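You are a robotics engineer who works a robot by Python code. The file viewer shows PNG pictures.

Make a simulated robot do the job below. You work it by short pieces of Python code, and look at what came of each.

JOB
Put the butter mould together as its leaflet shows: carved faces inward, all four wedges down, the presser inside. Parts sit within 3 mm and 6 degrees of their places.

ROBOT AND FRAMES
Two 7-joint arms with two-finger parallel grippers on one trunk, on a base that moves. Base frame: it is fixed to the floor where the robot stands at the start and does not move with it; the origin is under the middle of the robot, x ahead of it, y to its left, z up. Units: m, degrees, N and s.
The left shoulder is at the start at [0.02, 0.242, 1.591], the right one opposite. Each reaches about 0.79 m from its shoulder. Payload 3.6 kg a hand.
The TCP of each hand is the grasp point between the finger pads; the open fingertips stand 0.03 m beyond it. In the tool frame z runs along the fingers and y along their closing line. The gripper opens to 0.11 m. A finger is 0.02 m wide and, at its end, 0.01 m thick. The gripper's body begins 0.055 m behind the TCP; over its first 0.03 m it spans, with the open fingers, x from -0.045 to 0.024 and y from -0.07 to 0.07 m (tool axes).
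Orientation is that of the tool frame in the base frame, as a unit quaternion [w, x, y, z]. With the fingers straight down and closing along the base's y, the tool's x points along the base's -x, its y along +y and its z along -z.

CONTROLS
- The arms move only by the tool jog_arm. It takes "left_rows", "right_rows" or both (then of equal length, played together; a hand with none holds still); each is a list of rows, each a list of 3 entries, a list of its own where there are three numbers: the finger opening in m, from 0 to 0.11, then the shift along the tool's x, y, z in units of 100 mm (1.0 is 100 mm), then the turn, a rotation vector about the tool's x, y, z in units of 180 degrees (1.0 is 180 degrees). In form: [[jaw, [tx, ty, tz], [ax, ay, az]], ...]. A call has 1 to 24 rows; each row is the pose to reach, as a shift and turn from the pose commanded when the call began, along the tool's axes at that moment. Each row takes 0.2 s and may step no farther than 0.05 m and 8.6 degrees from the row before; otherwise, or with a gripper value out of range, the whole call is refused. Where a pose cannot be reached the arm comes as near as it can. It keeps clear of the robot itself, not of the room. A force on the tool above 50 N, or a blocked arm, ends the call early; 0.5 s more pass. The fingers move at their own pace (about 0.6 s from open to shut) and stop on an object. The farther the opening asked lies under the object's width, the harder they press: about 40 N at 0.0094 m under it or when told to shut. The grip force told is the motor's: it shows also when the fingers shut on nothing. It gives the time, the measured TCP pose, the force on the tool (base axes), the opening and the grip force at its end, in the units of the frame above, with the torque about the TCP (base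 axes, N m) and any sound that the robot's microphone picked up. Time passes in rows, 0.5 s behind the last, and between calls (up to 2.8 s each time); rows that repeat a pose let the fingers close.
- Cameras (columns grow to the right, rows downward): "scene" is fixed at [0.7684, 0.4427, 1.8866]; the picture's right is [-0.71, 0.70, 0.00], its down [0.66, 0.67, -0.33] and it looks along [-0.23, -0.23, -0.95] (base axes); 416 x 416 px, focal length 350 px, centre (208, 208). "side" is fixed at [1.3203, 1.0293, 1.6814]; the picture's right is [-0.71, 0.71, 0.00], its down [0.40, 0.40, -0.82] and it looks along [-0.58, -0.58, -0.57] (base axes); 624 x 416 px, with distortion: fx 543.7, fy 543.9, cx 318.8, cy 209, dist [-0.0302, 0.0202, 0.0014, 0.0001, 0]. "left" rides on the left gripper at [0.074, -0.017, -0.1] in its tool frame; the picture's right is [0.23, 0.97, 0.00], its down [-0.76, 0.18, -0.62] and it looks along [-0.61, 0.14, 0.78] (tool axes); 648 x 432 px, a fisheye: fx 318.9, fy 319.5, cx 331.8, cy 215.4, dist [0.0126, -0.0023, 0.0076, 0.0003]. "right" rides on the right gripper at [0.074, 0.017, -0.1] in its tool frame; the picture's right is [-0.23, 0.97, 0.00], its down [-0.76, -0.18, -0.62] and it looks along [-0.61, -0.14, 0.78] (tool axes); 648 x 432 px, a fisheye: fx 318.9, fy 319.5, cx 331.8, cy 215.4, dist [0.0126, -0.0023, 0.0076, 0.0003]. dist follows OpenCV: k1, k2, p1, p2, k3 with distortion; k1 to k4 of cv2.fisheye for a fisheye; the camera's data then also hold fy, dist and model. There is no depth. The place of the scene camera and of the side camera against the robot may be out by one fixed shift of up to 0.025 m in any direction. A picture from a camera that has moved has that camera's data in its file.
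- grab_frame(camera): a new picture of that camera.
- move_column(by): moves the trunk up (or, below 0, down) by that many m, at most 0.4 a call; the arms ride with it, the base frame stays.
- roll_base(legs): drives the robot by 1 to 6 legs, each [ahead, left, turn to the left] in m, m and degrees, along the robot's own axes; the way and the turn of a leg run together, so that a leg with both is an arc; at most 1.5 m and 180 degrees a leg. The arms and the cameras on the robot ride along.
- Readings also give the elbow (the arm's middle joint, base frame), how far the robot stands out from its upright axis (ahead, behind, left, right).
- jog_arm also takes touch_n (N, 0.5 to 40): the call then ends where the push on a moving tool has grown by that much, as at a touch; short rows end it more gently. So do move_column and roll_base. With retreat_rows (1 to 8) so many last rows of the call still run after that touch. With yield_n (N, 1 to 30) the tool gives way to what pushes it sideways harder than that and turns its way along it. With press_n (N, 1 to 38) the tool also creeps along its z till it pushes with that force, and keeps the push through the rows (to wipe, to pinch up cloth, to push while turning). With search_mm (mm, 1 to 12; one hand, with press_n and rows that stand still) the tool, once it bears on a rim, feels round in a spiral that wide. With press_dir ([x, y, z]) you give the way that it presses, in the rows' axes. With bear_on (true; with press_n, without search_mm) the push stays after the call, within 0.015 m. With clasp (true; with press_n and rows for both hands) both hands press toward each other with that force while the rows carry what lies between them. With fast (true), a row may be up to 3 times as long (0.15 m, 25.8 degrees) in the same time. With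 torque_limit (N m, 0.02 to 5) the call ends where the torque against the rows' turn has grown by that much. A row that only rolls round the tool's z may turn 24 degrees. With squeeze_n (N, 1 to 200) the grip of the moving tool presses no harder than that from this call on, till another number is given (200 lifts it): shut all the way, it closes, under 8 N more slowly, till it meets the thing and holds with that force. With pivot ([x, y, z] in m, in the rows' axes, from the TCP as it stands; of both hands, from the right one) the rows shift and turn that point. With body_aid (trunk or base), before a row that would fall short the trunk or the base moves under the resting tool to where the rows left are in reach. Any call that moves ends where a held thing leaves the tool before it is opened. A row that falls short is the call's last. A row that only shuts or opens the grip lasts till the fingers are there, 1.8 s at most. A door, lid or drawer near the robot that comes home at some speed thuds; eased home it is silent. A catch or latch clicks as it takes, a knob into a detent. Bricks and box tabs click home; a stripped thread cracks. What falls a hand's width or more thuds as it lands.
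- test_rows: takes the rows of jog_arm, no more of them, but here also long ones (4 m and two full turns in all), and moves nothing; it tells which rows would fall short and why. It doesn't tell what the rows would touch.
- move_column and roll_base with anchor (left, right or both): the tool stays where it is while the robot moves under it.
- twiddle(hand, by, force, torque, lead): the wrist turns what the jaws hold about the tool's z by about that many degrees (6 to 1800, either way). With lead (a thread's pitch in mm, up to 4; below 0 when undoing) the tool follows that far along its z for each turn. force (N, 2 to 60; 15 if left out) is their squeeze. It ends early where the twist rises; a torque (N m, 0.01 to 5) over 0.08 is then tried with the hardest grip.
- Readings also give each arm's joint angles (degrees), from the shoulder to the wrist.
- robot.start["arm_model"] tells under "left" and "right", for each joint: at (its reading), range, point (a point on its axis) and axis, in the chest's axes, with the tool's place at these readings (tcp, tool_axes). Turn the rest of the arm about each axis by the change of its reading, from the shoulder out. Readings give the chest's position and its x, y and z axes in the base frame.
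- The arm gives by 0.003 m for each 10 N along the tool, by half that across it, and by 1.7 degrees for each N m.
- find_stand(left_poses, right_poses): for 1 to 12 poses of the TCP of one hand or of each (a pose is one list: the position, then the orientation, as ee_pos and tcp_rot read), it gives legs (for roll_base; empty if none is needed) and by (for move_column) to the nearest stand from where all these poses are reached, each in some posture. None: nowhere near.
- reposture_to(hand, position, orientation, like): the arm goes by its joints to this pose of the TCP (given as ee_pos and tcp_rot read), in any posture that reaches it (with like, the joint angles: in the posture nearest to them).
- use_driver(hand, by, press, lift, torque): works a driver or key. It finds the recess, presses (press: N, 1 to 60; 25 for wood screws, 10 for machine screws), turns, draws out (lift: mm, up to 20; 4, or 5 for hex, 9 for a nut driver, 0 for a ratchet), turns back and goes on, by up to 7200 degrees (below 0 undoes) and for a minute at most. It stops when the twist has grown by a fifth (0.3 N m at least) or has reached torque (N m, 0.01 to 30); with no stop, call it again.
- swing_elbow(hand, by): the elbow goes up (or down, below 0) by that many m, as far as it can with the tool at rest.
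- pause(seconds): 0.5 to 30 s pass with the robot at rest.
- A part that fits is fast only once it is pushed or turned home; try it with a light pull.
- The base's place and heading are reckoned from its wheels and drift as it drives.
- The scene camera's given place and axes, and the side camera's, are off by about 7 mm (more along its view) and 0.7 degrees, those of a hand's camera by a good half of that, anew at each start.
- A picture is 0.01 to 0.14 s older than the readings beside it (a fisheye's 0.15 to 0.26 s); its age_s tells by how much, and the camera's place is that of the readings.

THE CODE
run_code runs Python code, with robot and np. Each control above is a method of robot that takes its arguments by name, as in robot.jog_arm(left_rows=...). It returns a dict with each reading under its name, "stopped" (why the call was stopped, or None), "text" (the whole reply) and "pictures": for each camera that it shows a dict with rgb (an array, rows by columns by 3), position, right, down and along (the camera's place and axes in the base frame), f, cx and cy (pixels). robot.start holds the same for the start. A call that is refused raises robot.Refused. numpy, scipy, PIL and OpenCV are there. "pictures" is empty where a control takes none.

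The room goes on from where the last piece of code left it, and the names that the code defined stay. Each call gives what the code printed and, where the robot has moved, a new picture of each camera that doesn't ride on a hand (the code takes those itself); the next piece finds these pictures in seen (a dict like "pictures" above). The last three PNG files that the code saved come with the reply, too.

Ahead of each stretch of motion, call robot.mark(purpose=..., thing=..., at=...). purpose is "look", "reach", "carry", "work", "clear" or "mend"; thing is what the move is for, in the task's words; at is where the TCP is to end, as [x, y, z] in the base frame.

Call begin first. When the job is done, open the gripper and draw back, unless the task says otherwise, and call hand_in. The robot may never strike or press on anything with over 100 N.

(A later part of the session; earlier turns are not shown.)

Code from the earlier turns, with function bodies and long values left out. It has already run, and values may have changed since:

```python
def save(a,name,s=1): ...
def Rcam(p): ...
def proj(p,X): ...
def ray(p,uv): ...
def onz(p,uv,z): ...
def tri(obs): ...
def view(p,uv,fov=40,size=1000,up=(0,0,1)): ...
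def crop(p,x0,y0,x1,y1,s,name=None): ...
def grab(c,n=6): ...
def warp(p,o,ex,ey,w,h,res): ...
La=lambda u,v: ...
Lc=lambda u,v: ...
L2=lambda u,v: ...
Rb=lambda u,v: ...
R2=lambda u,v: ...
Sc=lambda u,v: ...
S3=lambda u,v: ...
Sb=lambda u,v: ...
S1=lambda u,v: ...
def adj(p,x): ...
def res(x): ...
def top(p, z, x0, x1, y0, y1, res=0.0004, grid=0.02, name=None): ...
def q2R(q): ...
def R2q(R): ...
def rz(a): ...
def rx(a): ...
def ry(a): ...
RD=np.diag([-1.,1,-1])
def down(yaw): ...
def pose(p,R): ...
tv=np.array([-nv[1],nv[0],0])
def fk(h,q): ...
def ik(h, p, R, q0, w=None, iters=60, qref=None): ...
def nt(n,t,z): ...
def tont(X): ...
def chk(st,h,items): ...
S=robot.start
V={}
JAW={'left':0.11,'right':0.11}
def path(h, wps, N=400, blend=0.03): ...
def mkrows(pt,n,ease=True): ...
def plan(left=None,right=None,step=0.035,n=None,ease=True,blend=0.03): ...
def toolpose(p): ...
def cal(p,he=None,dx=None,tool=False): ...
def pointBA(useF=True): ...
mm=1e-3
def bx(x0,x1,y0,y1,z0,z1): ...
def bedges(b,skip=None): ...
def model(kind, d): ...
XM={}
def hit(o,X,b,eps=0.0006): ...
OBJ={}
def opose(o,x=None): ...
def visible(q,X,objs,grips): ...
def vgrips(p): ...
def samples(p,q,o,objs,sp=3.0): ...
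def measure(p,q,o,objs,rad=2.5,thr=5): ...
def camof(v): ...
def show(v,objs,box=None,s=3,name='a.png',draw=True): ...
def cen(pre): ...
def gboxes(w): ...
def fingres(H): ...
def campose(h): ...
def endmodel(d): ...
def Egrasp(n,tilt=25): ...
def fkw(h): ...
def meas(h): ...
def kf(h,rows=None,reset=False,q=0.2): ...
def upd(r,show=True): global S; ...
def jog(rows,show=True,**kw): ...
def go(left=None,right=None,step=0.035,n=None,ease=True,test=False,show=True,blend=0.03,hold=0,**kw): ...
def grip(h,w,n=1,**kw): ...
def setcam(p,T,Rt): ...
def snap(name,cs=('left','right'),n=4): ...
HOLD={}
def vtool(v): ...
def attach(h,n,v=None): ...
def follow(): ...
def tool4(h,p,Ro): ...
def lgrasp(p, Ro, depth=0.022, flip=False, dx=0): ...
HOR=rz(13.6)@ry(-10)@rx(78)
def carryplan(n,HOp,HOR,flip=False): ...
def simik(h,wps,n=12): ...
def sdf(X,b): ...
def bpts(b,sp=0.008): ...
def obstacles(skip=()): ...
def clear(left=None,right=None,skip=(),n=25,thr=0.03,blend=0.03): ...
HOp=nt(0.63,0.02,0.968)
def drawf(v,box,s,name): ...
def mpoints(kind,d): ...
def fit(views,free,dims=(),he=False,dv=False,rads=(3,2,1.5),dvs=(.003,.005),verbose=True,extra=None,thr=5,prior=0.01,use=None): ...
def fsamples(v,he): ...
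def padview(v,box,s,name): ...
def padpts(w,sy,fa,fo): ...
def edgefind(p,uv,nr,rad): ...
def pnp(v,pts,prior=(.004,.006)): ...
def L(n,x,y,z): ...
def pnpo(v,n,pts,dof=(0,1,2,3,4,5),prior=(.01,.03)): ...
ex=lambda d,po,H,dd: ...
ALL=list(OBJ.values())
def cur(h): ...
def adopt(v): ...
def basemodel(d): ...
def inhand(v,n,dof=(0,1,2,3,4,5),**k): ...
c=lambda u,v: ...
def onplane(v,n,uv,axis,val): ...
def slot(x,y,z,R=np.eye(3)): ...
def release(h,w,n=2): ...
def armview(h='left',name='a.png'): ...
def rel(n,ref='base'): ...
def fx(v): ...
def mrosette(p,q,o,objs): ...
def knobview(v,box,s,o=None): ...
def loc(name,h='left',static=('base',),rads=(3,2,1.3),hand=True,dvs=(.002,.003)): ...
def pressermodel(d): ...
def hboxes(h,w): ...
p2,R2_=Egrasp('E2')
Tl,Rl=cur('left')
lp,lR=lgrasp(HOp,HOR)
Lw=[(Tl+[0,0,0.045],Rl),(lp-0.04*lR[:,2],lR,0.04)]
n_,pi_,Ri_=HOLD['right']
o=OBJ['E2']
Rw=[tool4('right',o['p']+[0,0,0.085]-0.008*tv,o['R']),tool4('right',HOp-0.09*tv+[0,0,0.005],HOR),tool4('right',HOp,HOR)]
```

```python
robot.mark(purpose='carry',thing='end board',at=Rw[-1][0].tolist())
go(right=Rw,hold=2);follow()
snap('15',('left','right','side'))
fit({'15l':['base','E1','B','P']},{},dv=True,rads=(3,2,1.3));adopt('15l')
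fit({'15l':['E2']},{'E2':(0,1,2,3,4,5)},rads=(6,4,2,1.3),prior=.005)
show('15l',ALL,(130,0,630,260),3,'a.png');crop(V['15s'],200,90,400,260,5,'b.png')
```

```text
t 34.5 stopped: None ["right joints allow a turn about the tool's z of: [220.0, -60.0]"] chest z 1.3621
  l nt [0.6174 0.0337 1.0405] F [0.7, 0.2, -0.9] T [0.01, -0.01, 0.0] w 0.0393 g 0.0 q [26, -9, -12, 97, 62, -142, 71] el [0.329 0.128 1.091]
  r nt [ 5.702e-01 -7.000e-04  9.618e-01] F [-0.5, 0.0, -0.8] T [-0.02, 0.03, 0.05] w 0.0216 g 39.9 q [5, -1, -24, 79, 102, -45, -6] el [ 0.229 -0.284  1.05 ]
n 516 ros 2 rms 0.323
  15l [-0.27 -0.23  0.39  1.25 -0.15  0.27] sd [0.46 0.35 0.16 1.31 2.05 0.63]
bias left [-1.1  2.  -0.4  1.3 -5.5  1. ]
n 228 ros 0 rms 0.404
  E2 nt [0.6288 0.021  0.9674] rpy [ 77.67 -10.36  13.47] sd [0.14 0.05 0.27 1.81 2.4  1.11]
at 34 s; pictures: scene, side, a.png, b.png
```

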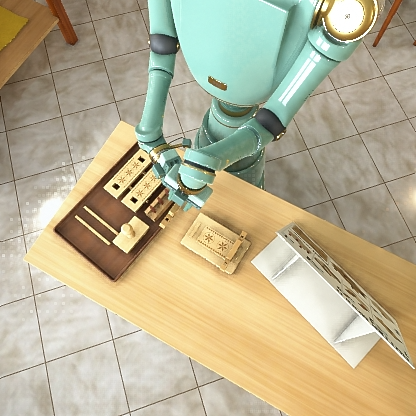

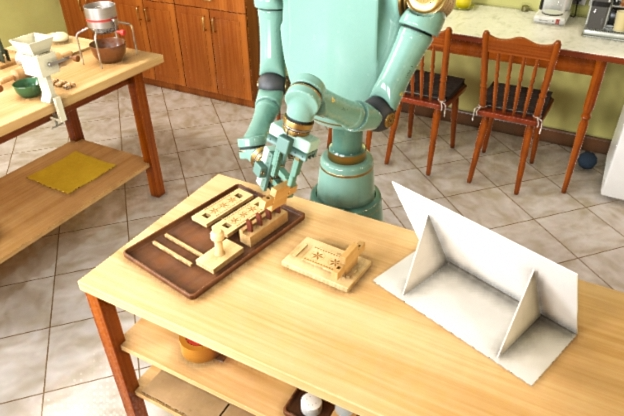

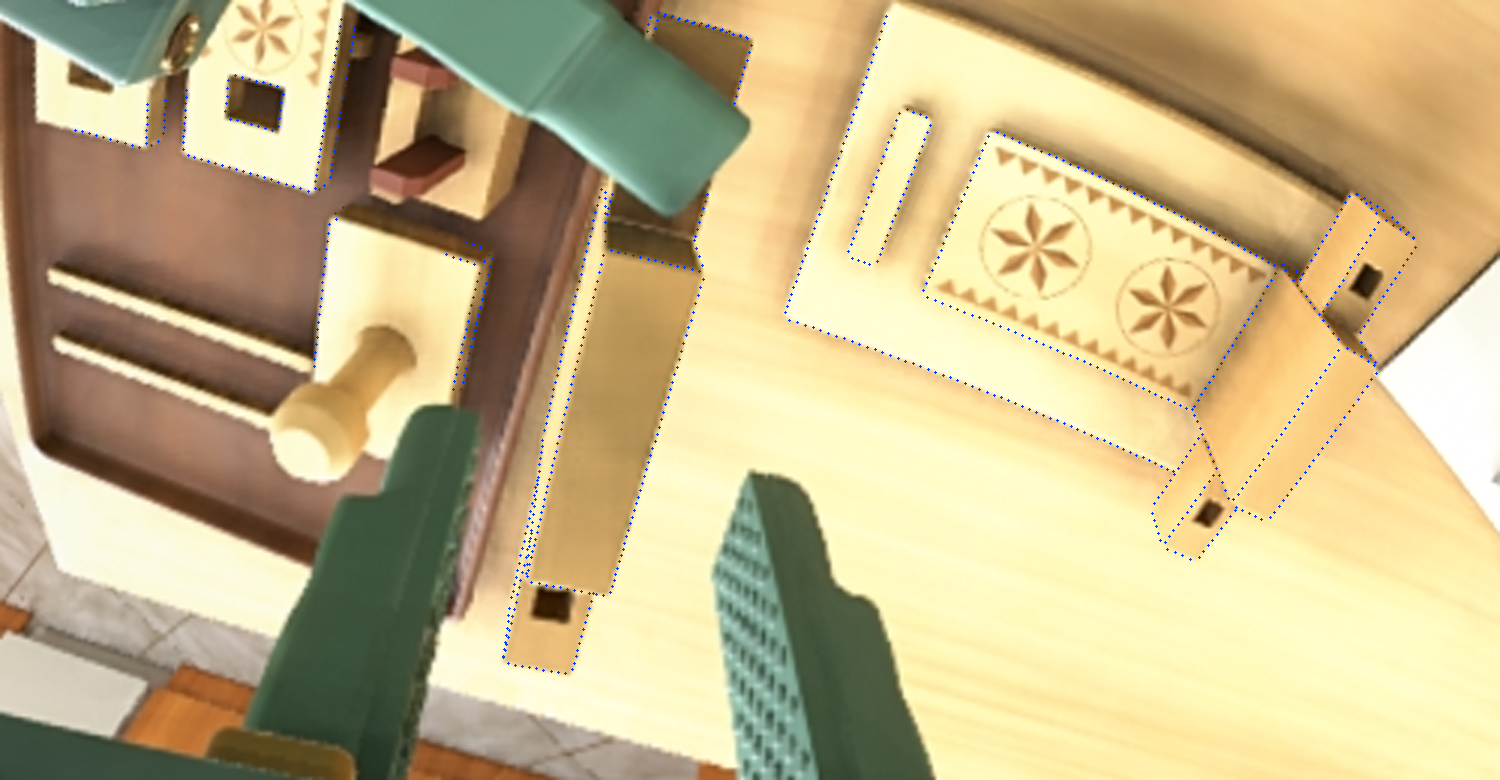

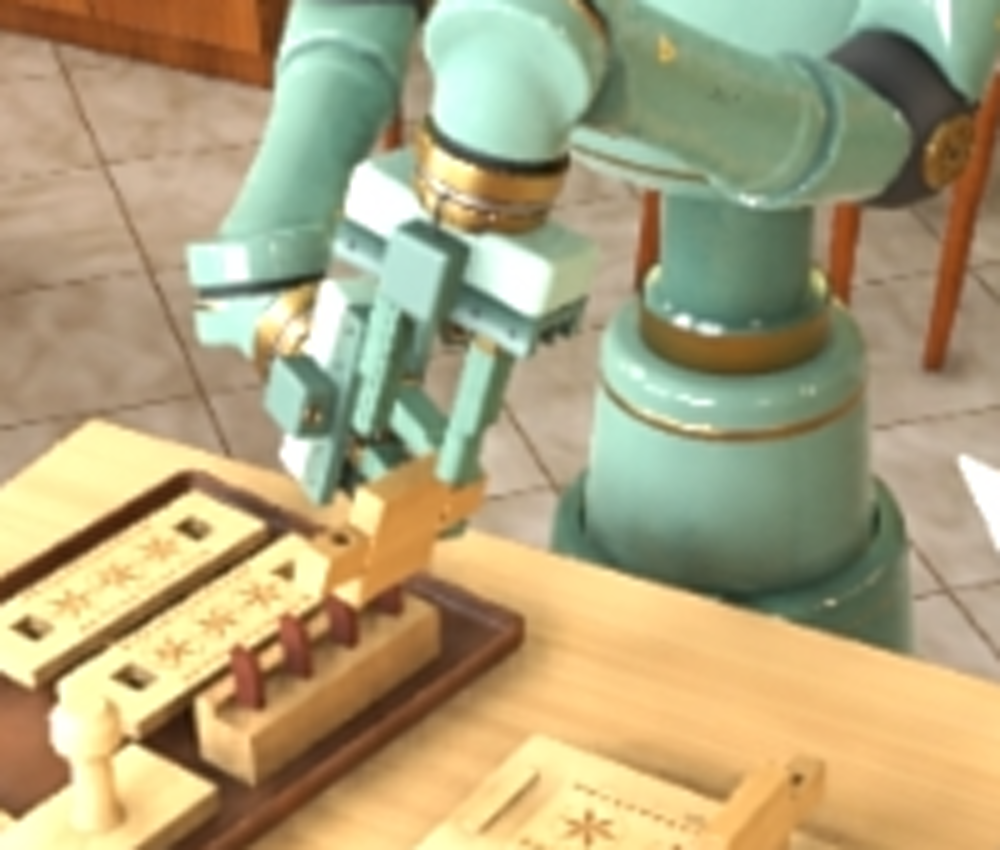

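```python
def take(n,name,static,depth=0.022,w=0.03):
    attach('right',n)
    lp,lR=lgrasp(OBJ[n]['p'],OBJ[n]['R'],depth)
    robot.mark(purpose='reach',thing='end board' if n[0]=='E' else 'side board',at=lp.tolist())
    go([(lp-0.026*lR[:,2],lR,w+.006),(lp,lR,w)],step=0.016,blend=0.008,hold=1,show=False)
    snap(name,('left',));v=name+'l'
    fit({v:[n]+static},{},dv=True,rads=(3,2,1.3),use=static);adopt(v)
    fit({v:[n]},{n:(0,1,2,3,4,5)},rads=(4,2,1.3),prior=.004);attach('left',n,v);del HOLD['left']
    print(S['stopped'],S['left_contact_force']);return v
v=take('E2','16',['base','E1','B','P'])
T,R=cur('left');off=R.T@(OBJ['E2']['p']-T)
if abs(off[1])<0.0015 and S['stopped'] is None:
    jog({'left_rows':[[0.0,[0,off[1]*10,0],[0,0,0]]]*2})
    snap('17',('left',));fit({'17l':['E2']},{'E2':(0,1,2,3,4,5)},rads=(3,2,1.3),prior=.003);attach('left','E2','17l');v='17l'
show(v,[OBJ['E2']],(230,0,430,280),4,'a.png')
```

```text
in hand [-43.57   0.    43.5 ] [179.76 -24.83 179.57]
n 556 ros 2 rms 0.36
  16l [ 0.81 -1.56  1.66  0.68  3.62  1.43] sd [0.34 0.26 0.12 1.06 1.76 0.57]
bias left [-0.3  0.5  1.3  2.  -1.9  2.4]
n 242 ros 0 rms 0.359
  E2 nt [0.6282 0.0209 0.9677] rpy [ 77.96 -10.68  13.55] sd [0.09 0.04 0.16 1.42 1.69 0.99]
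in hand [ 1.05  2.02 39.09] [ -89.86    0.55 -179.84]
None [-0.2, -0.2, -0.2]
at 36 s; pictures: scene, side, a.png
```

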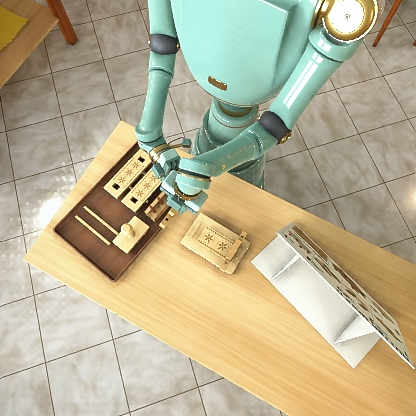

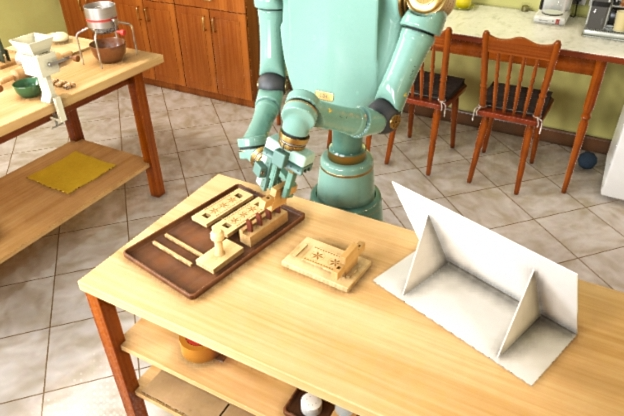

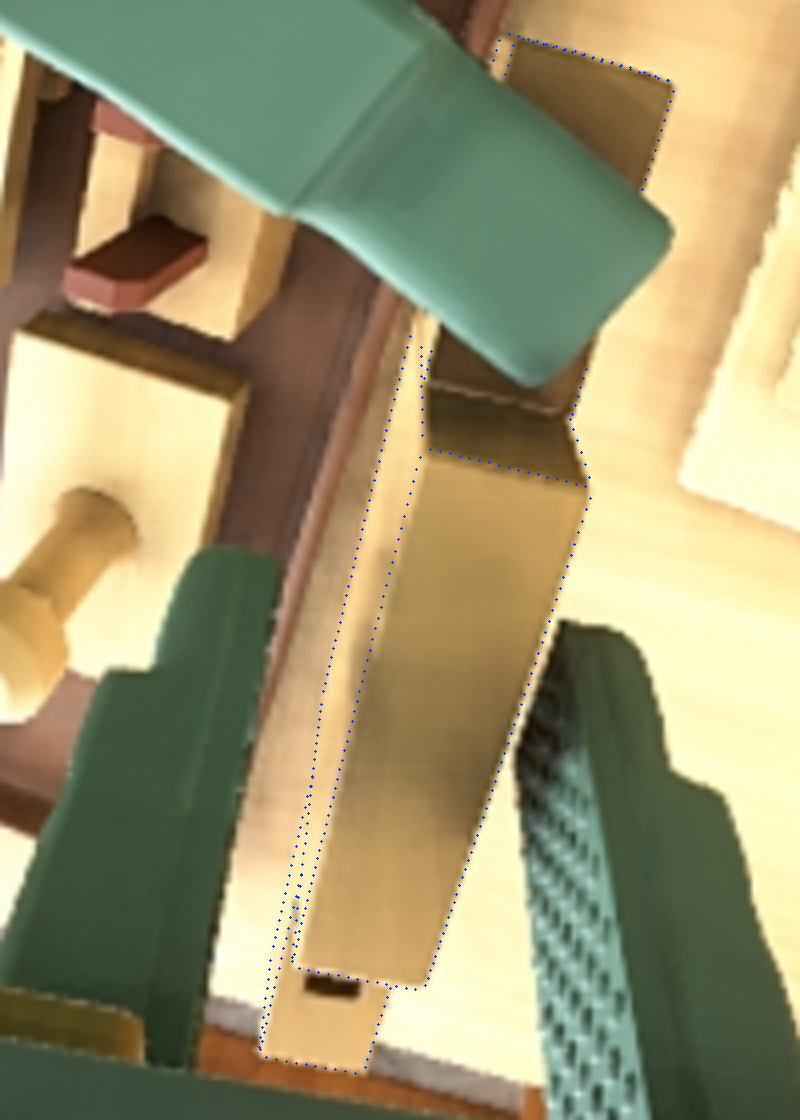

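```python
def closeon(n,name):
    T,R=cur('left');off=R.T@(OBJ[n]['p']-T);sh=[0,off[1]*10,0]
    jog({'left_rows':[[S['left_width']-.004,sh,[0,0,0]]]+[[0.0,sh,[0,0,0]]]*2})
    snap(name,('left',));v=name+'l';fit({v:[n]},{n:(0,1,2,3,4,5)},rads=(4,2,1.3),prior=.003);attach('left',n,v);return v
closeon('E2','17')
def Sgrasp(n,tilt=15):
    o=OBJ[n];R=o['R']@ry(-tilt)@RD;tip=o['p']+o['R']@np.array([-0.050,0,-0.0055]);return tip-0.03*R[:,2],R
del HOLD['right']
T,R=cur('right');pA,RA=Sgrasp('A')
Rw=[(T-0.05*R[:,2],R,0.04),(pA+[0,0.01,0.10],rz(7.5)@rx(20)@ry(-15)@RD,0.068),(pA-0.028*RA[:,2],RA,0.068)]
Tl,Rl=cur('left')
Lw=[(Tl+0.02*tv,Rl),tool4('left',*slot(0,-63.3,30+50,rx(90))),tool4('left',*slot(0,-63.3,30+13,rx(90)))]
JAW['right']=0.04;S['right_width']=0.04
clear(Lw,Rw);go(Lw,Rw,test=True)
```

```text
t 36.4 stopped: None ["left joints allow a turn about the tool's z of: [250.0, -20.0]"] chest z 1.3621
  l nt [0.6226 0.0285 1.0043] F [1.2, -0.8, 0.2] T [-0.02, -0.05, -0.01] w 0.0152 g 39.7 q [26, -6, -16, 92, 56, -129, 65] el [0.328 0.143 1.088]
  r nt [ 5.697e-01 -6.000e-04  9.616e-01] F [-0.6, 0.4, -0.5] T [-0.07, -0.01, 0.07] w 0.0216 g 39.9 q [5, -1, -24, 79, 102, -45, -6] el [ 0.229 -0.284  1.05 ]
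n 137 ros 0 rms 0.341
  E2 nt [0.628  0.0208 0.9678] rpy [ 77.96 -10.72  13.33] sd [0.09 0.05 0.27 1.66 2.12 1.23]
in hand [ 1.200e+00 -3.000e-02  3.887e+01] [ -89.94    0.55 -179.57]
clearances: [('r.tips', 'l.held', (3.3), 0.0), ('l.held', 'r.tips', (3.9), 0.0), ('l.held', 'base', (6.0), 1.0), ('r.fing', 'l.held', (8.6), 0.0), ('l.held', 'r.fing', (8.6), 0.0), ('r.tips', 'B', (13.5), 1.0), ('r.tips', 'A', (13.5), 1.0), ('r.body', 'rack', (22.5), 0.0), ('l.held', 'table', (25.1), 1.0), ('r.tips', 'l.fing', (27.2), 0.0), ('l.tips', 'r.tips', (27.2), 0.0), ('l.fing', 'r.tips', (27.2), 0.0), ('r.tips', 'l.tips', (27.2), 0.0), ('r.fing', 'B', (28.3), 1.0), ('r.fing', 'A', (28.7), 1.0)]
17 every row is in reach
at 36 s; pictures: scene, side
```

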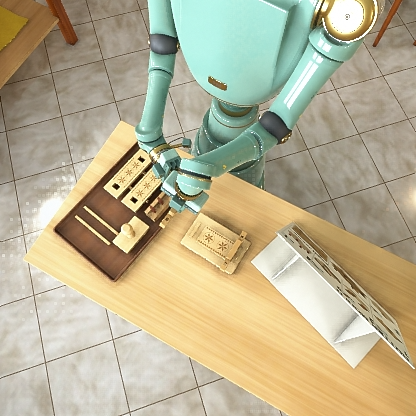

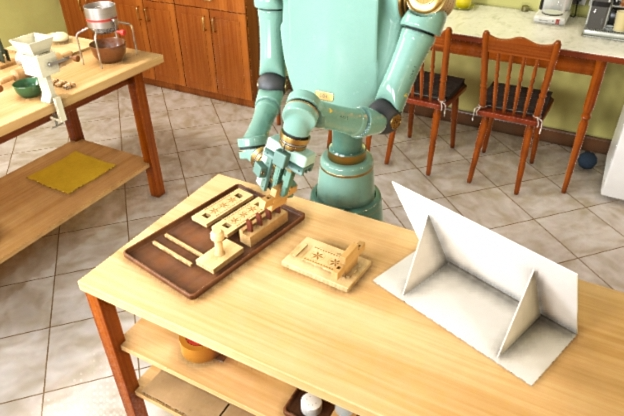

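```python
robot.mark(purpose='clear',thing='end board',at=cur('right')[0].tolist())
release('right',0.04,1)
robot.mark(purpose='carry',thing='end board',at=Lw[-1][0].tolist())
go(Lw,Rw,hold=2)
loc('18',static=('base','E1'))
snap('18',('right',));fit({'18r':['A','B','P','rack']},{},dv=True,rads=(4,2,1.3));adopt('18r')
show('18l',ALL,(200,0,648,300),3,'a.png');show('18r',ALL,s=2,name='b.png')
```

```text
t 40.9 stopped: None ["left joints allow a turn about the tool's z of: [240.0, -90.0]", "right joints allow a turn about the tool's z of: [80.0, -310.0]"] chest z 1.3621
  l nt [0.6211 0.0903 0.895 ] F [-0.7, -0.6, 0.2] T [-0.02, 0.02, -0.03] w 0.0152 g 39.7 q [29, 1, -21, 68, 48, -114, 57] el [0.345 0.179 1.098]
  r nt [ 0.5096 -0.2125  0.8683] F [0.1, -0.7, -0.2] T [0.0, 0.02, 0.01] w 0.0675 g 0.0 q [6, 18, -36, 102, 37, -99, 75] el [ 0.229 -0.38   1.062]
n 189 ros 0 rms 0.384
  E2 nt [0.6221 0.0899 0.8549] rpy [89.74 -0.32 13.61] sd [0.06 0.06 0.28 1.43 1.81 1.25]
in hand [ 0.5   0.06 40.13] [ -90.13    0.67 -179.67]
n 476 ros 1 rms 0.365
  18l [-0.38  0.25 -1.08  2.17 -1.52 -0.96] sd [0.16 0.18 0.2  2.22 1.46 1.03]
bias left [-0.7  0.7  0.2  4.2 -3.4  1.5]
E2 in base [-2.000e-02 -6.299e+01  4.073e+01] [ 8.984e+01 -4.400e-01  8.000e-02]
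n 512 ros 3 rms 0.322
  18r [-1.85 -0.76  0.52  0.24  3.08  1.13] sd [0.06 0.08 0.1  1.11 0.96 0.54]
bias right [-1.7 -0.4 -0.2  1.   3.5  1.3]
at 41 s; pictures: scene, side, a.png, b.png
```

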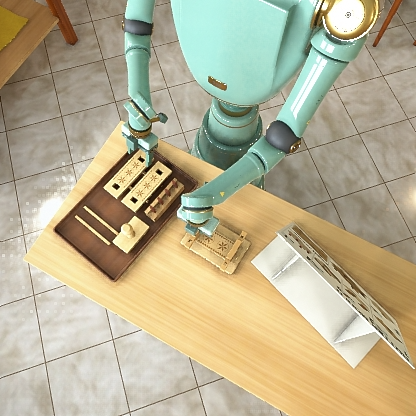

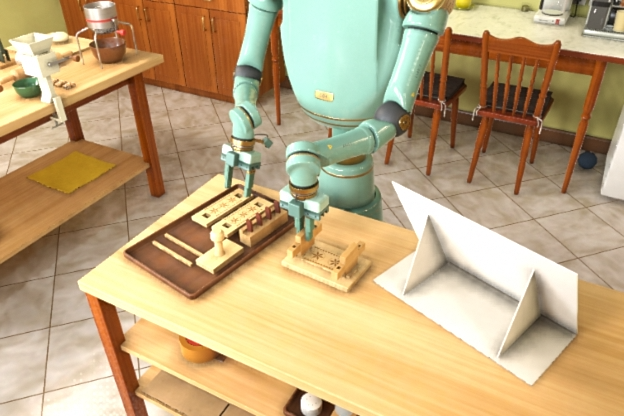

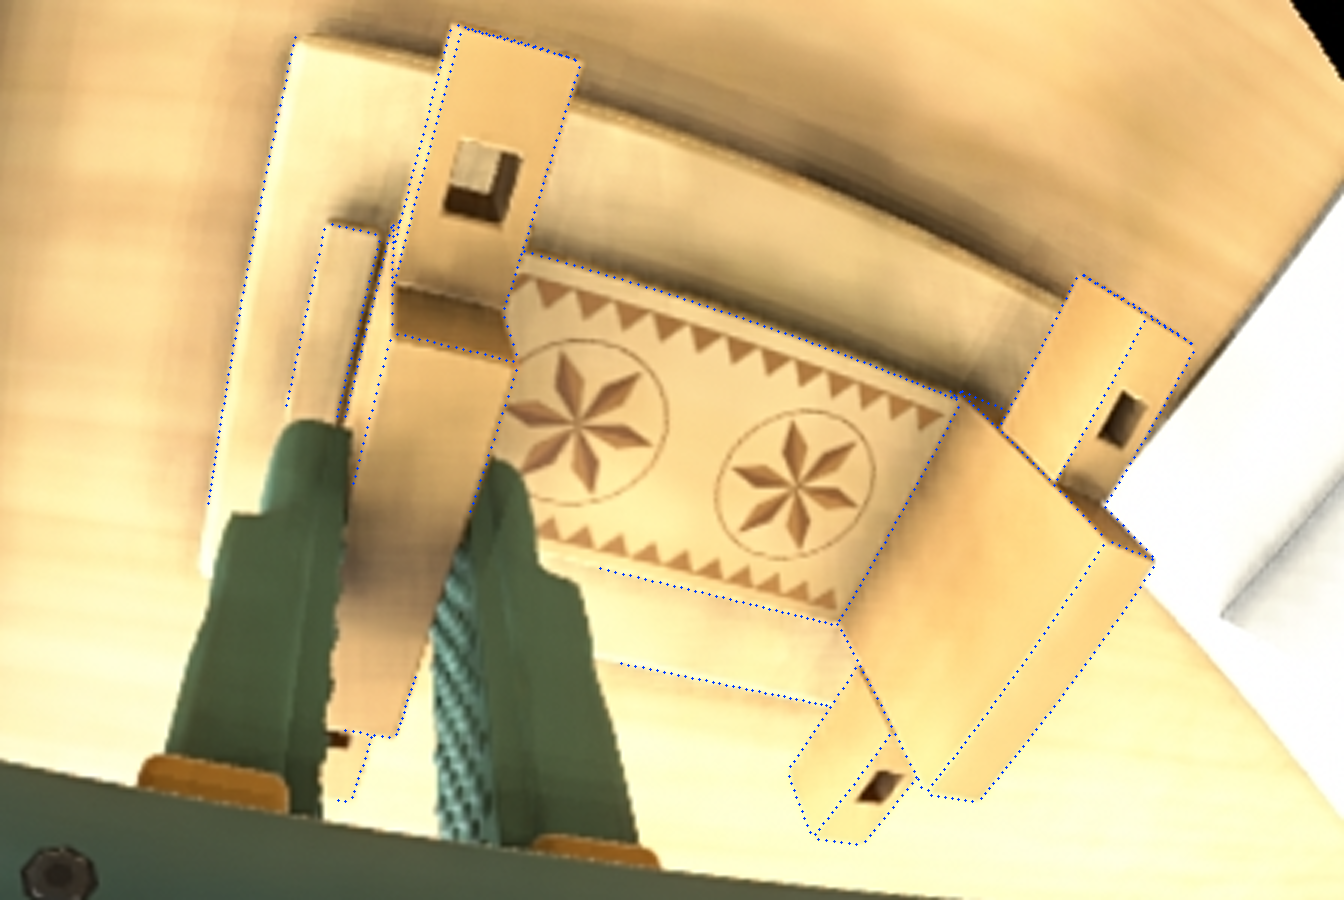

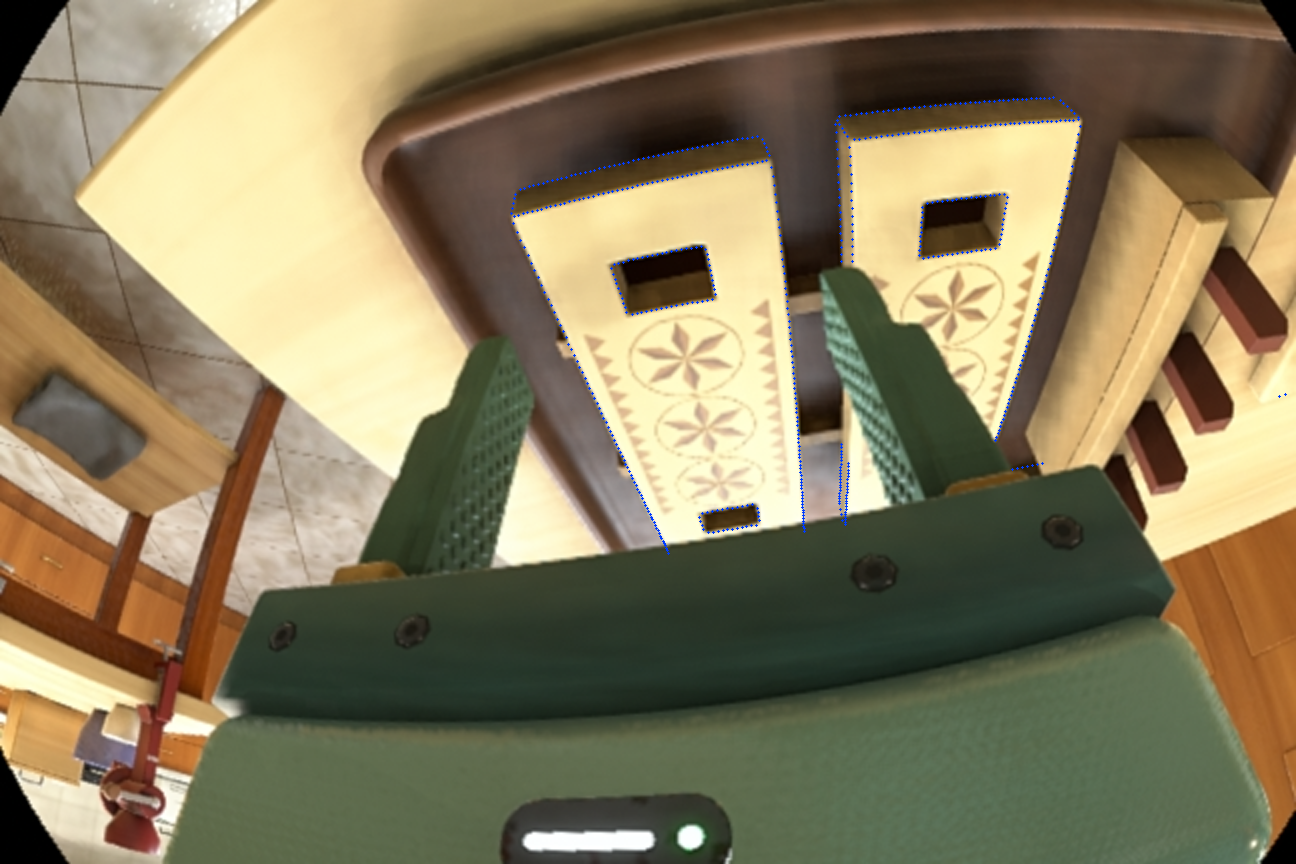

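```python
print('rim crest',[onplane('18r','A',np.array(u)/2,2,0) for u in[(392,180),(440,258),(480,325)]])
Lw=[tool4('left',*slot(-0.1,-63.2,39,rx(90))),tool4('left',*slot(-0.1,-63.2,30.5,rx(90)))]
robot.mark(purpose='carry',thing='end board',at=Lw[-1][0].tolist())
go(Lw,n=5,blend=0,hold=2,touch_n=4)
loc('19',static=('base','E1'))
show('19l',ALL,(200,0,648,300),3,'a.png')
```

```text
rim crest [array([-108.22,  -55.34,    0.  ]), array([-82.89, -54.29,   0.  ]), array([-57.74, -53.9 ,   0.  ])]
t 42.5 stopped: None ["left joints allow a turn about the tool's z of: [240.0, -90.0]"] chest z 1.3621
  l nt [0.6226 0.0886 0.8843] F [-0.8, -0.4, 0.2] T [0.01, -0.03, 0.01] w 0.0152 g 40.1 q [30, 0, -22, 65, 47, -112, 56] el [0.35  0.177 1.099]
  r nt [ 0.5096 -0.2122  0.8684] F [-1.1, 0.0, -0.5] T [0.0, -0.01, -0.01] w 0.0675 g 0.1 q [6, 18, -36, 102, 37, -99, 75] el [ 0.229 -0.38   1.062]
n 191 ros 0 rms 0.342
  E2 nt [0.6215 0.0899 0.8435] rpy [89.97 -0.11 13.66] sd [0.06 0.06 0.26 1.45 1.73 1.2 ]
in hand [ 0.46  0.16 40.35] [ -90.11    0.78 -179.8 ]
n 481 ros 1 rms 0.402
  19l [ 0.43 -0.32  0.28  2.74  3.29  0.72] sd [0.15 0.17 0.2  2.24 1.37 1.  ]
bias left [-0.2  0.4  0.5  6.9 -0.2  2.2]
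E2 in base [ -0.12 -63.66  30.75] [9.017e+01 3.000e-02 2.300e-01]
at 43 s; pictures: scene, side, a.png
```

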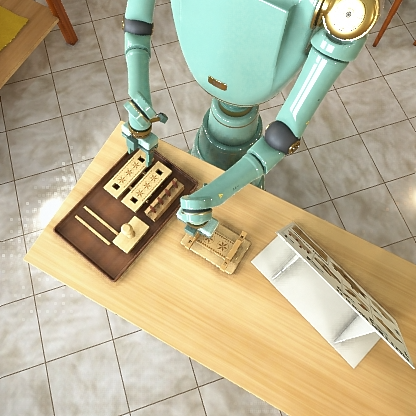

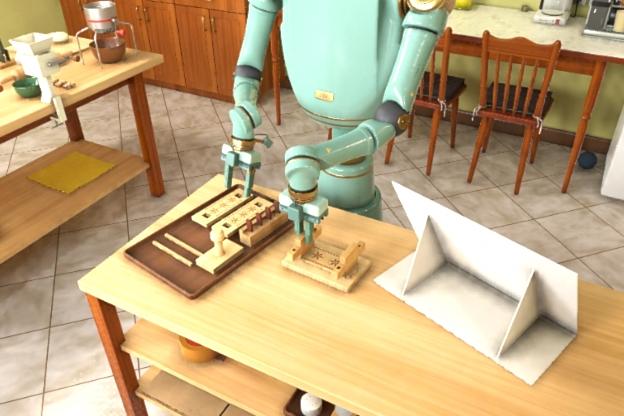

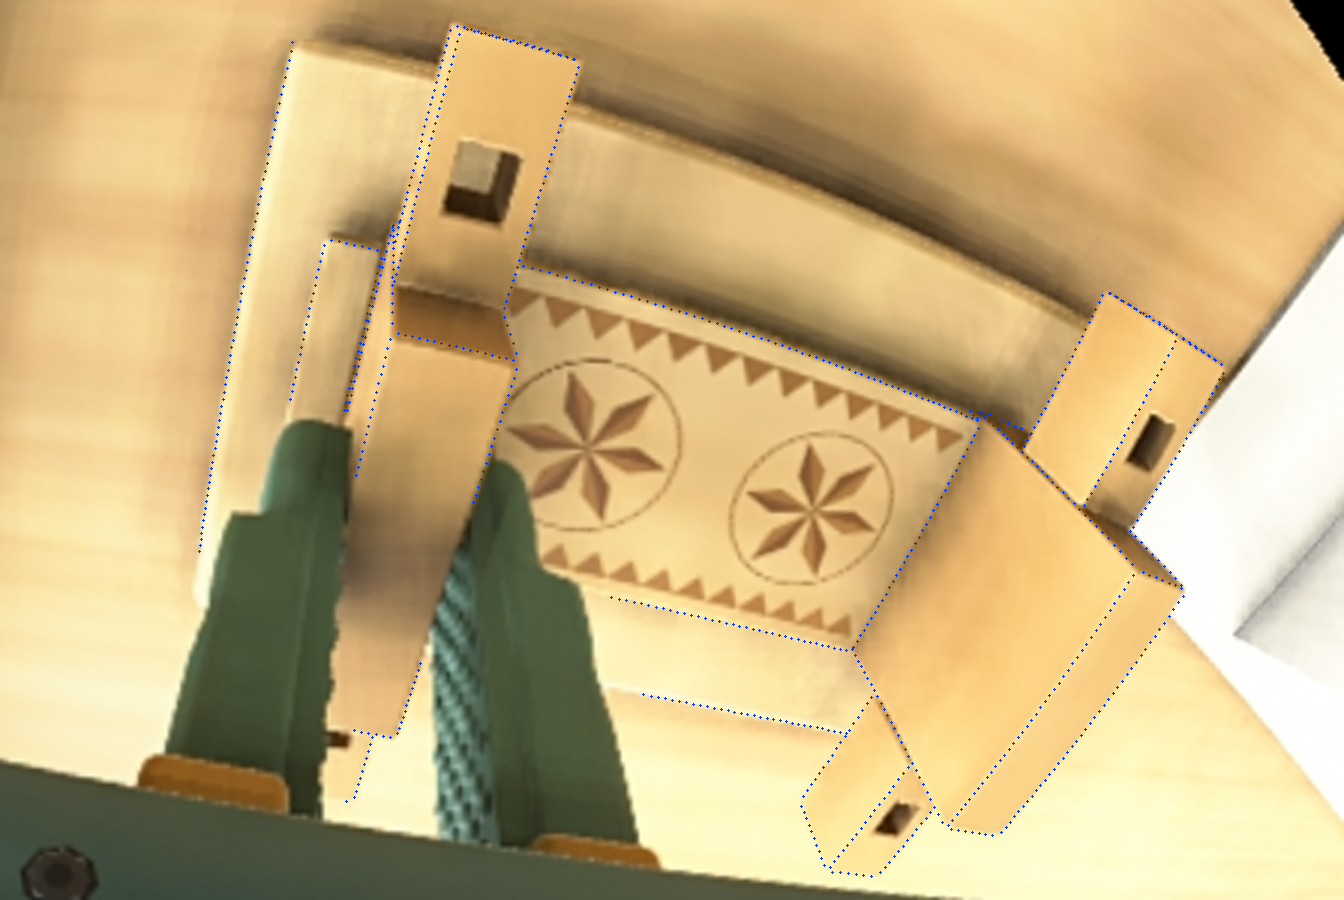

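```python
robot.mark(purpose='clear',thing='end board',at=(cur('left')[0]+[0,0,0.05]).tolist())
release('left',0.034,1);del HOLD['left']
Tl,Rl=cur('left');lp,lR=lgrasp(HOp,HOR)
Lw=[(Tl+[0,0,0.045],Rl),(lp-0.04*lR[:,2],lR,0.036)]
pA,RA=Sgrasp('A');Rw=[(pA-0.018*RA[:,2],RA,0.068),(pA,RA,0.068)]
clear(Lw,Rw,thr=0.015,blend=0.008)
robot.mark(purpose='reach',thing='side board',at=pA.tolist())
go(Lw,Rw,hold=1,blend=0.008)
snap('20');fit({'20r':['A','B','P','rack']},{},dv=True,rads=(4,2,1.3));adopt('20r')
T,R=cur('right');print('A in tool',(R.T@(OBJ['A']['p']-T)/mm).round(1))
fit({'20l':['base','E1','E2','B','P']},{},dv=True,rads=(3,2,1.3),use=['base','B','P']);adopt('20l')
fit({'20l':['base','E1','E2']},{'E1':(0,1,2,5),'E2':(0,1,2,5)},rads=(2,1.3),prior=.002);rel('E1');rel('E2')
show('20r',ALL,(150,30,560,290),3,'a.png');show('20l',ALL,(370,0,640,220),5,'b.png')
```

```text
clearances: [('r.fing', 'B', (1.2), 1.0), ('r.tips', 'A', (3.9), 0.5), ('r.tips', 'B', (4.1), 0.88), ('r.fing', 'A', (4.2), 1.0), ('r.tips', 'table', (8.7), 1.0), ('l.tips', 'E2', (8.8), 0.08), ('l.fing', 'E2', (8.9), 0.0)]
t 45.1 stopped: None ["left joints allow a turn about the tool's z of: [260.0, 0.0]", "right joints allow a turn about the tool's z of: [80.0, -310.0]"] chest z 1.3611
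  l nt [0.6157 0.0358 1.042 ] F [0.8, -0.1, 0.5] T [0.02, 0.01, 0.0] w 0.0351 g 0.1 q [26, -10, -11, 97, 62, -143, 71] el [0.33  0.127 1.093]
  r nt [ 0.5232 -0.2097  0.8422] F [-0.1, 0.3, 0.7] T [0.0, -0.04, 0.03] w 0.0675 g 0.0 q [8, 17, -38, 94, 34, -93, 72] el [ 0.242 -0.375  1.062]
n 493 ros 2 rms 0.397
  20r [ 2.06  1.08  0.23 -3.44  2.27  0.71] sd [0.05 0.04 0.07 0.9  1.11 0.6 ]
bias right [ 0.3  0.7 -0.  -2.5  5.8  2. ]
A in tool [-47.3  -1.2  37. ]
n 360 ros 2 rms 0.366
  20l [-0.98 -0.45 -0.78 -7.59 -5.67 -1.32] sd [0.63 0.47 0.22 1.69 2.82 0.78]
bias left [-1.2 -0.1 -0.3 -0.7 -5.8  0.9]
n 292 ros 0 rms 0.267
  E1 nt [0.6215 0.2173 0.8436] rpy [89.92  0.36 13.53] sd [0.14 0.52 0.82 1.78]
  E2 nt [0.6218 0.0905 0.843 ] rpy [9.017e+01 3.000e-02 1.368e+01] sd [0.22 0.25 1.08 1.74]
E1 in base [-6.000e-02  6.401e+01  3.055e+01] [8.992e+01 3.600e-01 5.000e-02]
E2 in base [ -0.11 -62.8   29.92] [9.017e+01 3.000e-02 2.100e-01]
at 45 s; pictures: scene, side, a.png, b.png
```

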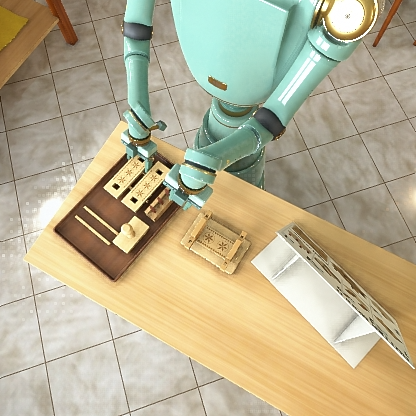

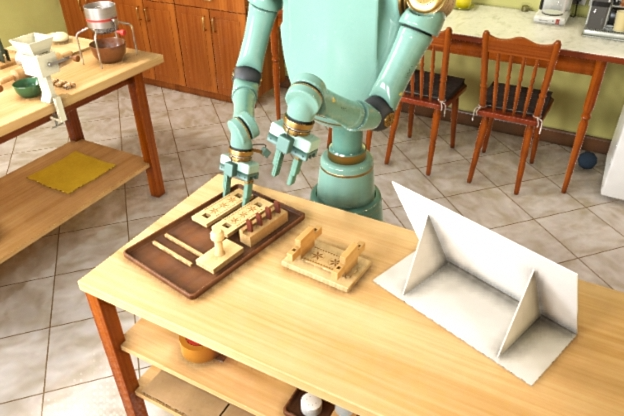

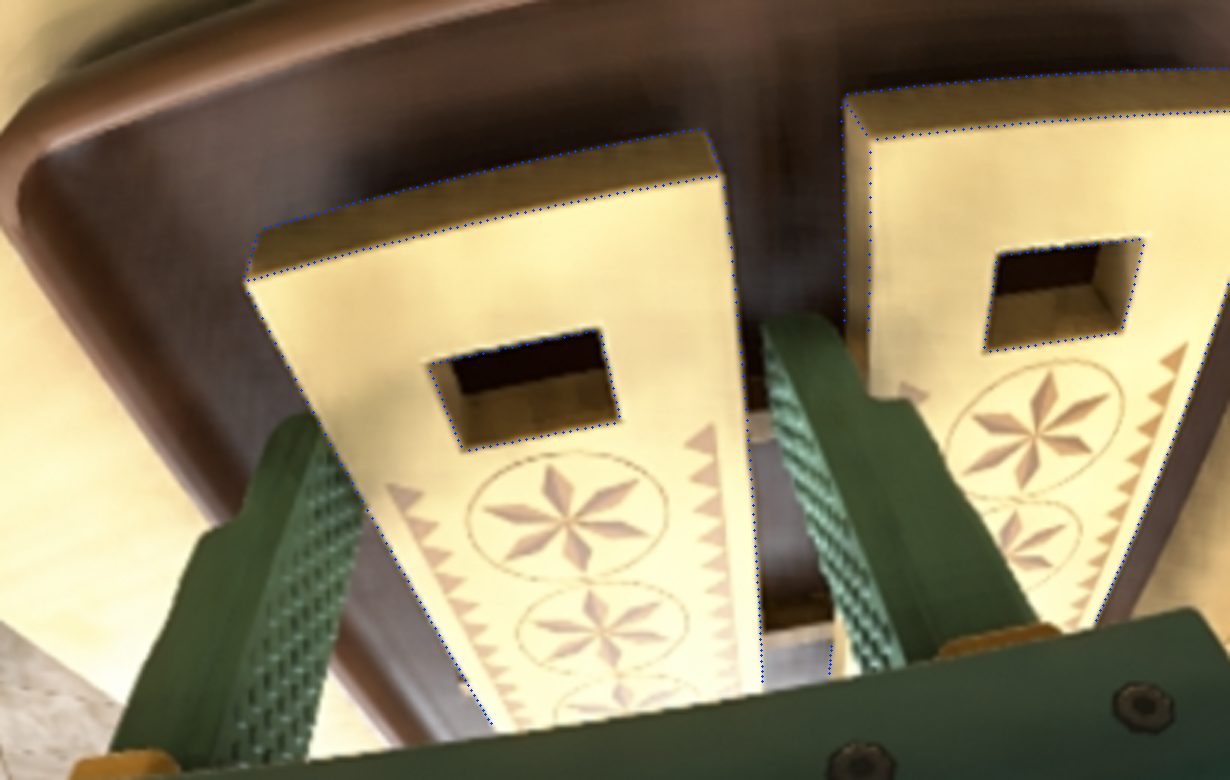

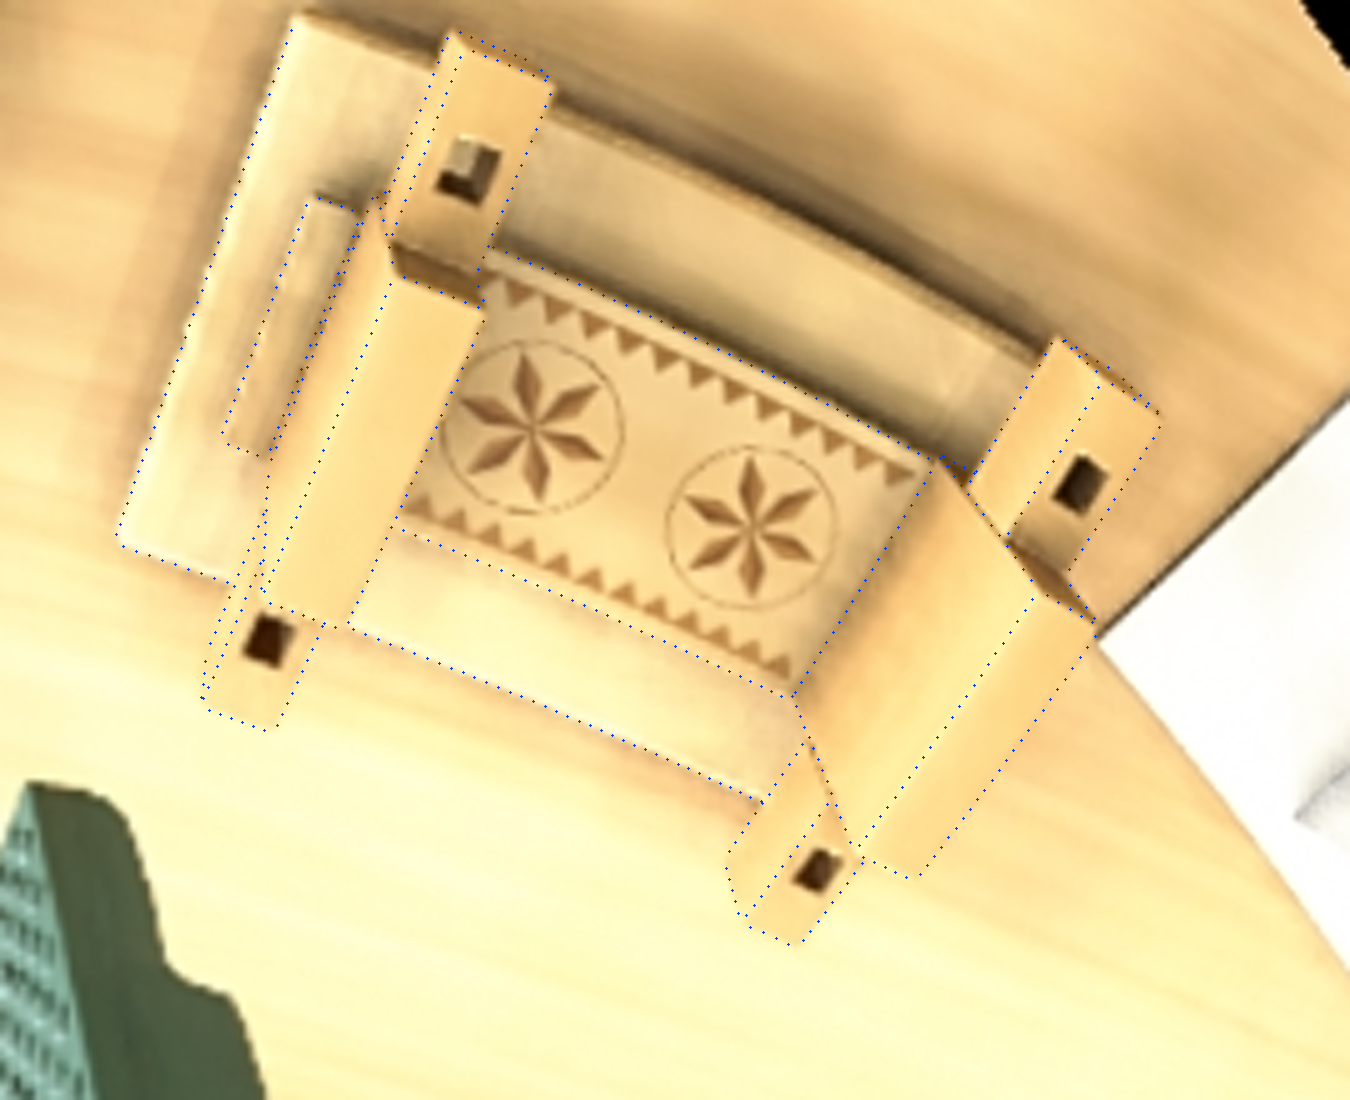

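```python
def closeR(n,name):
    T,R=cur('right');off=R.T@(OBJ[n]['p']-T);jog({'right_rows':[[0.0,[0,off[1]*10,0],[0,0,0]]]*2})
    snap(name,('right',));v=name+'r';fit({v:[n]},{n:(0,1,2,3,4,5)},dims=(),rads=(4,2,1.3),prior=.003);attach('right',n,v);return v
closeR('A','21')
o=OBJ['A']
Rw=[tool4('right',o['p']+[0,0,0.07],o['R']),tool4('right',HOp-0.09*tv+[0,0,0.005],HOR),tool4('right',HOp,HOR)]
clear(right=Rw,n=40);go(right=Rw,test=True)
```

```text
t 46.1 stopped: None ["right joints allow a turn about the tool's z of: [80.0, -310.0]"] chest z 1.3611
  l nt [0.6158 0.0359 1.0419] F [-0.5, -0.3, -0.2] T [-0.01, 0.04, 0.01] w 0.0351 g 0.1 q [26, -10, -11, 97, 62, -143, 71] el [0.331 0.126 1.094]
  r nt [ 0.5216 -0.2138  0.8418] F [-0.2, -1.2, 0.2] T [-0.03, 0.0, -0.03] w 0.0593 g 40.0 q [8, 17, -38, 94, 34, -93, 73] el [ 0.241 -0.373  1.063]
n 239 ros 2 rms 0.405
  A nt [ 0.5776 -0.2191  0.8178] rpy [0.18 0.11 6.94] sd [0.11 0.05 0.09 2.35 1.6  0.9 ]
in hand [-47.72  -0.63  37.33] [-179.59  -14.8  -179.51]
clearances: [('r.fing', 'B', (3.1), 0.0), ('r.tips', 'B', (8.7), 0.0), ('r.tips', 'table', (9.0), 0.0), ('r.held', 'table', (10.5), 0.0), ('r.held', 'B', (18.1), 0.0), ('r.held', 'l.tips', (20.0), 0.97), ('r.fing', 'table', (24.4), 0.0), ('r.body', 'rack', (27.7), 1.0), ('r.tips', 'l.tips', (29.0), 0.97)]
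20 every row is in reach
at 46 s; pictures: scene, side
```

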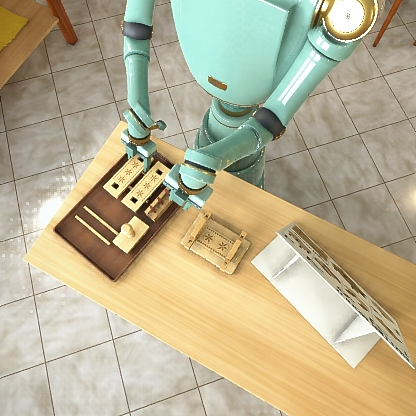

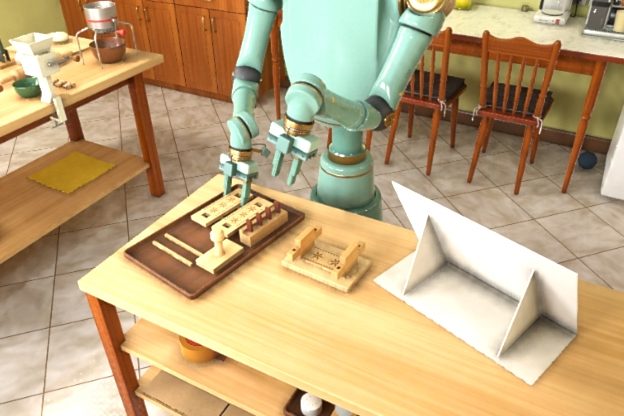

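```python
robot.mark(purpose='carry',thing='side board',at=Rw[-1][0].tolist())
go(right=Rw,hold=2);follow()
snap('22',('left','right','side'))
fit({'22r':['A']},{'A':(0,1,2,3,4,5)},rads=(4,2,1.3),prior=.003);attach('right','A','22r')
fit({'22l':['base','E1','E2','P','A']},{},dv=True,rads=(3,2,1.3),use=['base','E1','E2','P']);adopt('22l')
fit({'22l':['A']},{'A':(0,1,2,3,4,5)},rads=(6,4,2,1.3),prior=.005)
show('22l',ALL,(130,0,630,300),3,'a.png');crop(V['22s'],200,90,400,260,5,'b.png');show('22r',ALL,s=2,name='c.png')
```

```text
t 50.5 stopped: None ["right joints allow a turn about the tool's z of: [210.0, -120.0]"] chest z 1.3606
  l nt [0.6159 0.036  1.0418] F [0.5, 0.9, 0.0] T [-0.02, 0.01, -0.02] w 0.0351 g 0.1 q [26, -10, -11, 98, 62, -144, 71] el [0.33  0.126 1.092]
  r nt [ 0.5758 -0.0058  0.9628] F [1.0, -0.2, -0.6] T [-0.01, 0.05, -0.03] w 0.0593 g 39.8 q [11, 1, -22, 76, 103, -59, 1] el [ 0.259 -0.293  1.057]
  ! right off the aim by [ 3.1 -0.5 -0.8] [-0.01  0.05 -0.28]
n 220 ros 2 rms 0.342
  A nt [0.6328 0.0186 0.9677] rpy [ 78.13 -10.03  13.42] sd [0.1  0.1  0.05 2.27 0.95 1.44]
in hand [-47.77  -0.54  37.67] [-179.42  -14.87 -179.61]
n 531 ros 2 rms 0.325
  22l [ 0.08  1.22  0.35  0.49 -1.55  0.21] sd [0.43 0.34 0.23 1.43 1.95 0.71]
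bias left [-1.1  1.2  0.  -0.2 -7.4  1.1]
n 224 ros 0 rms 0.292
  A nt [0.6422 0.0155 0.9598] rpy [ 76.91 -10.1   13.63] sd [1.24 0.18 0.71 1.93 4.69 0.99]
at 51 s; pictures: scene, side, a.png, b.png, c.png
```

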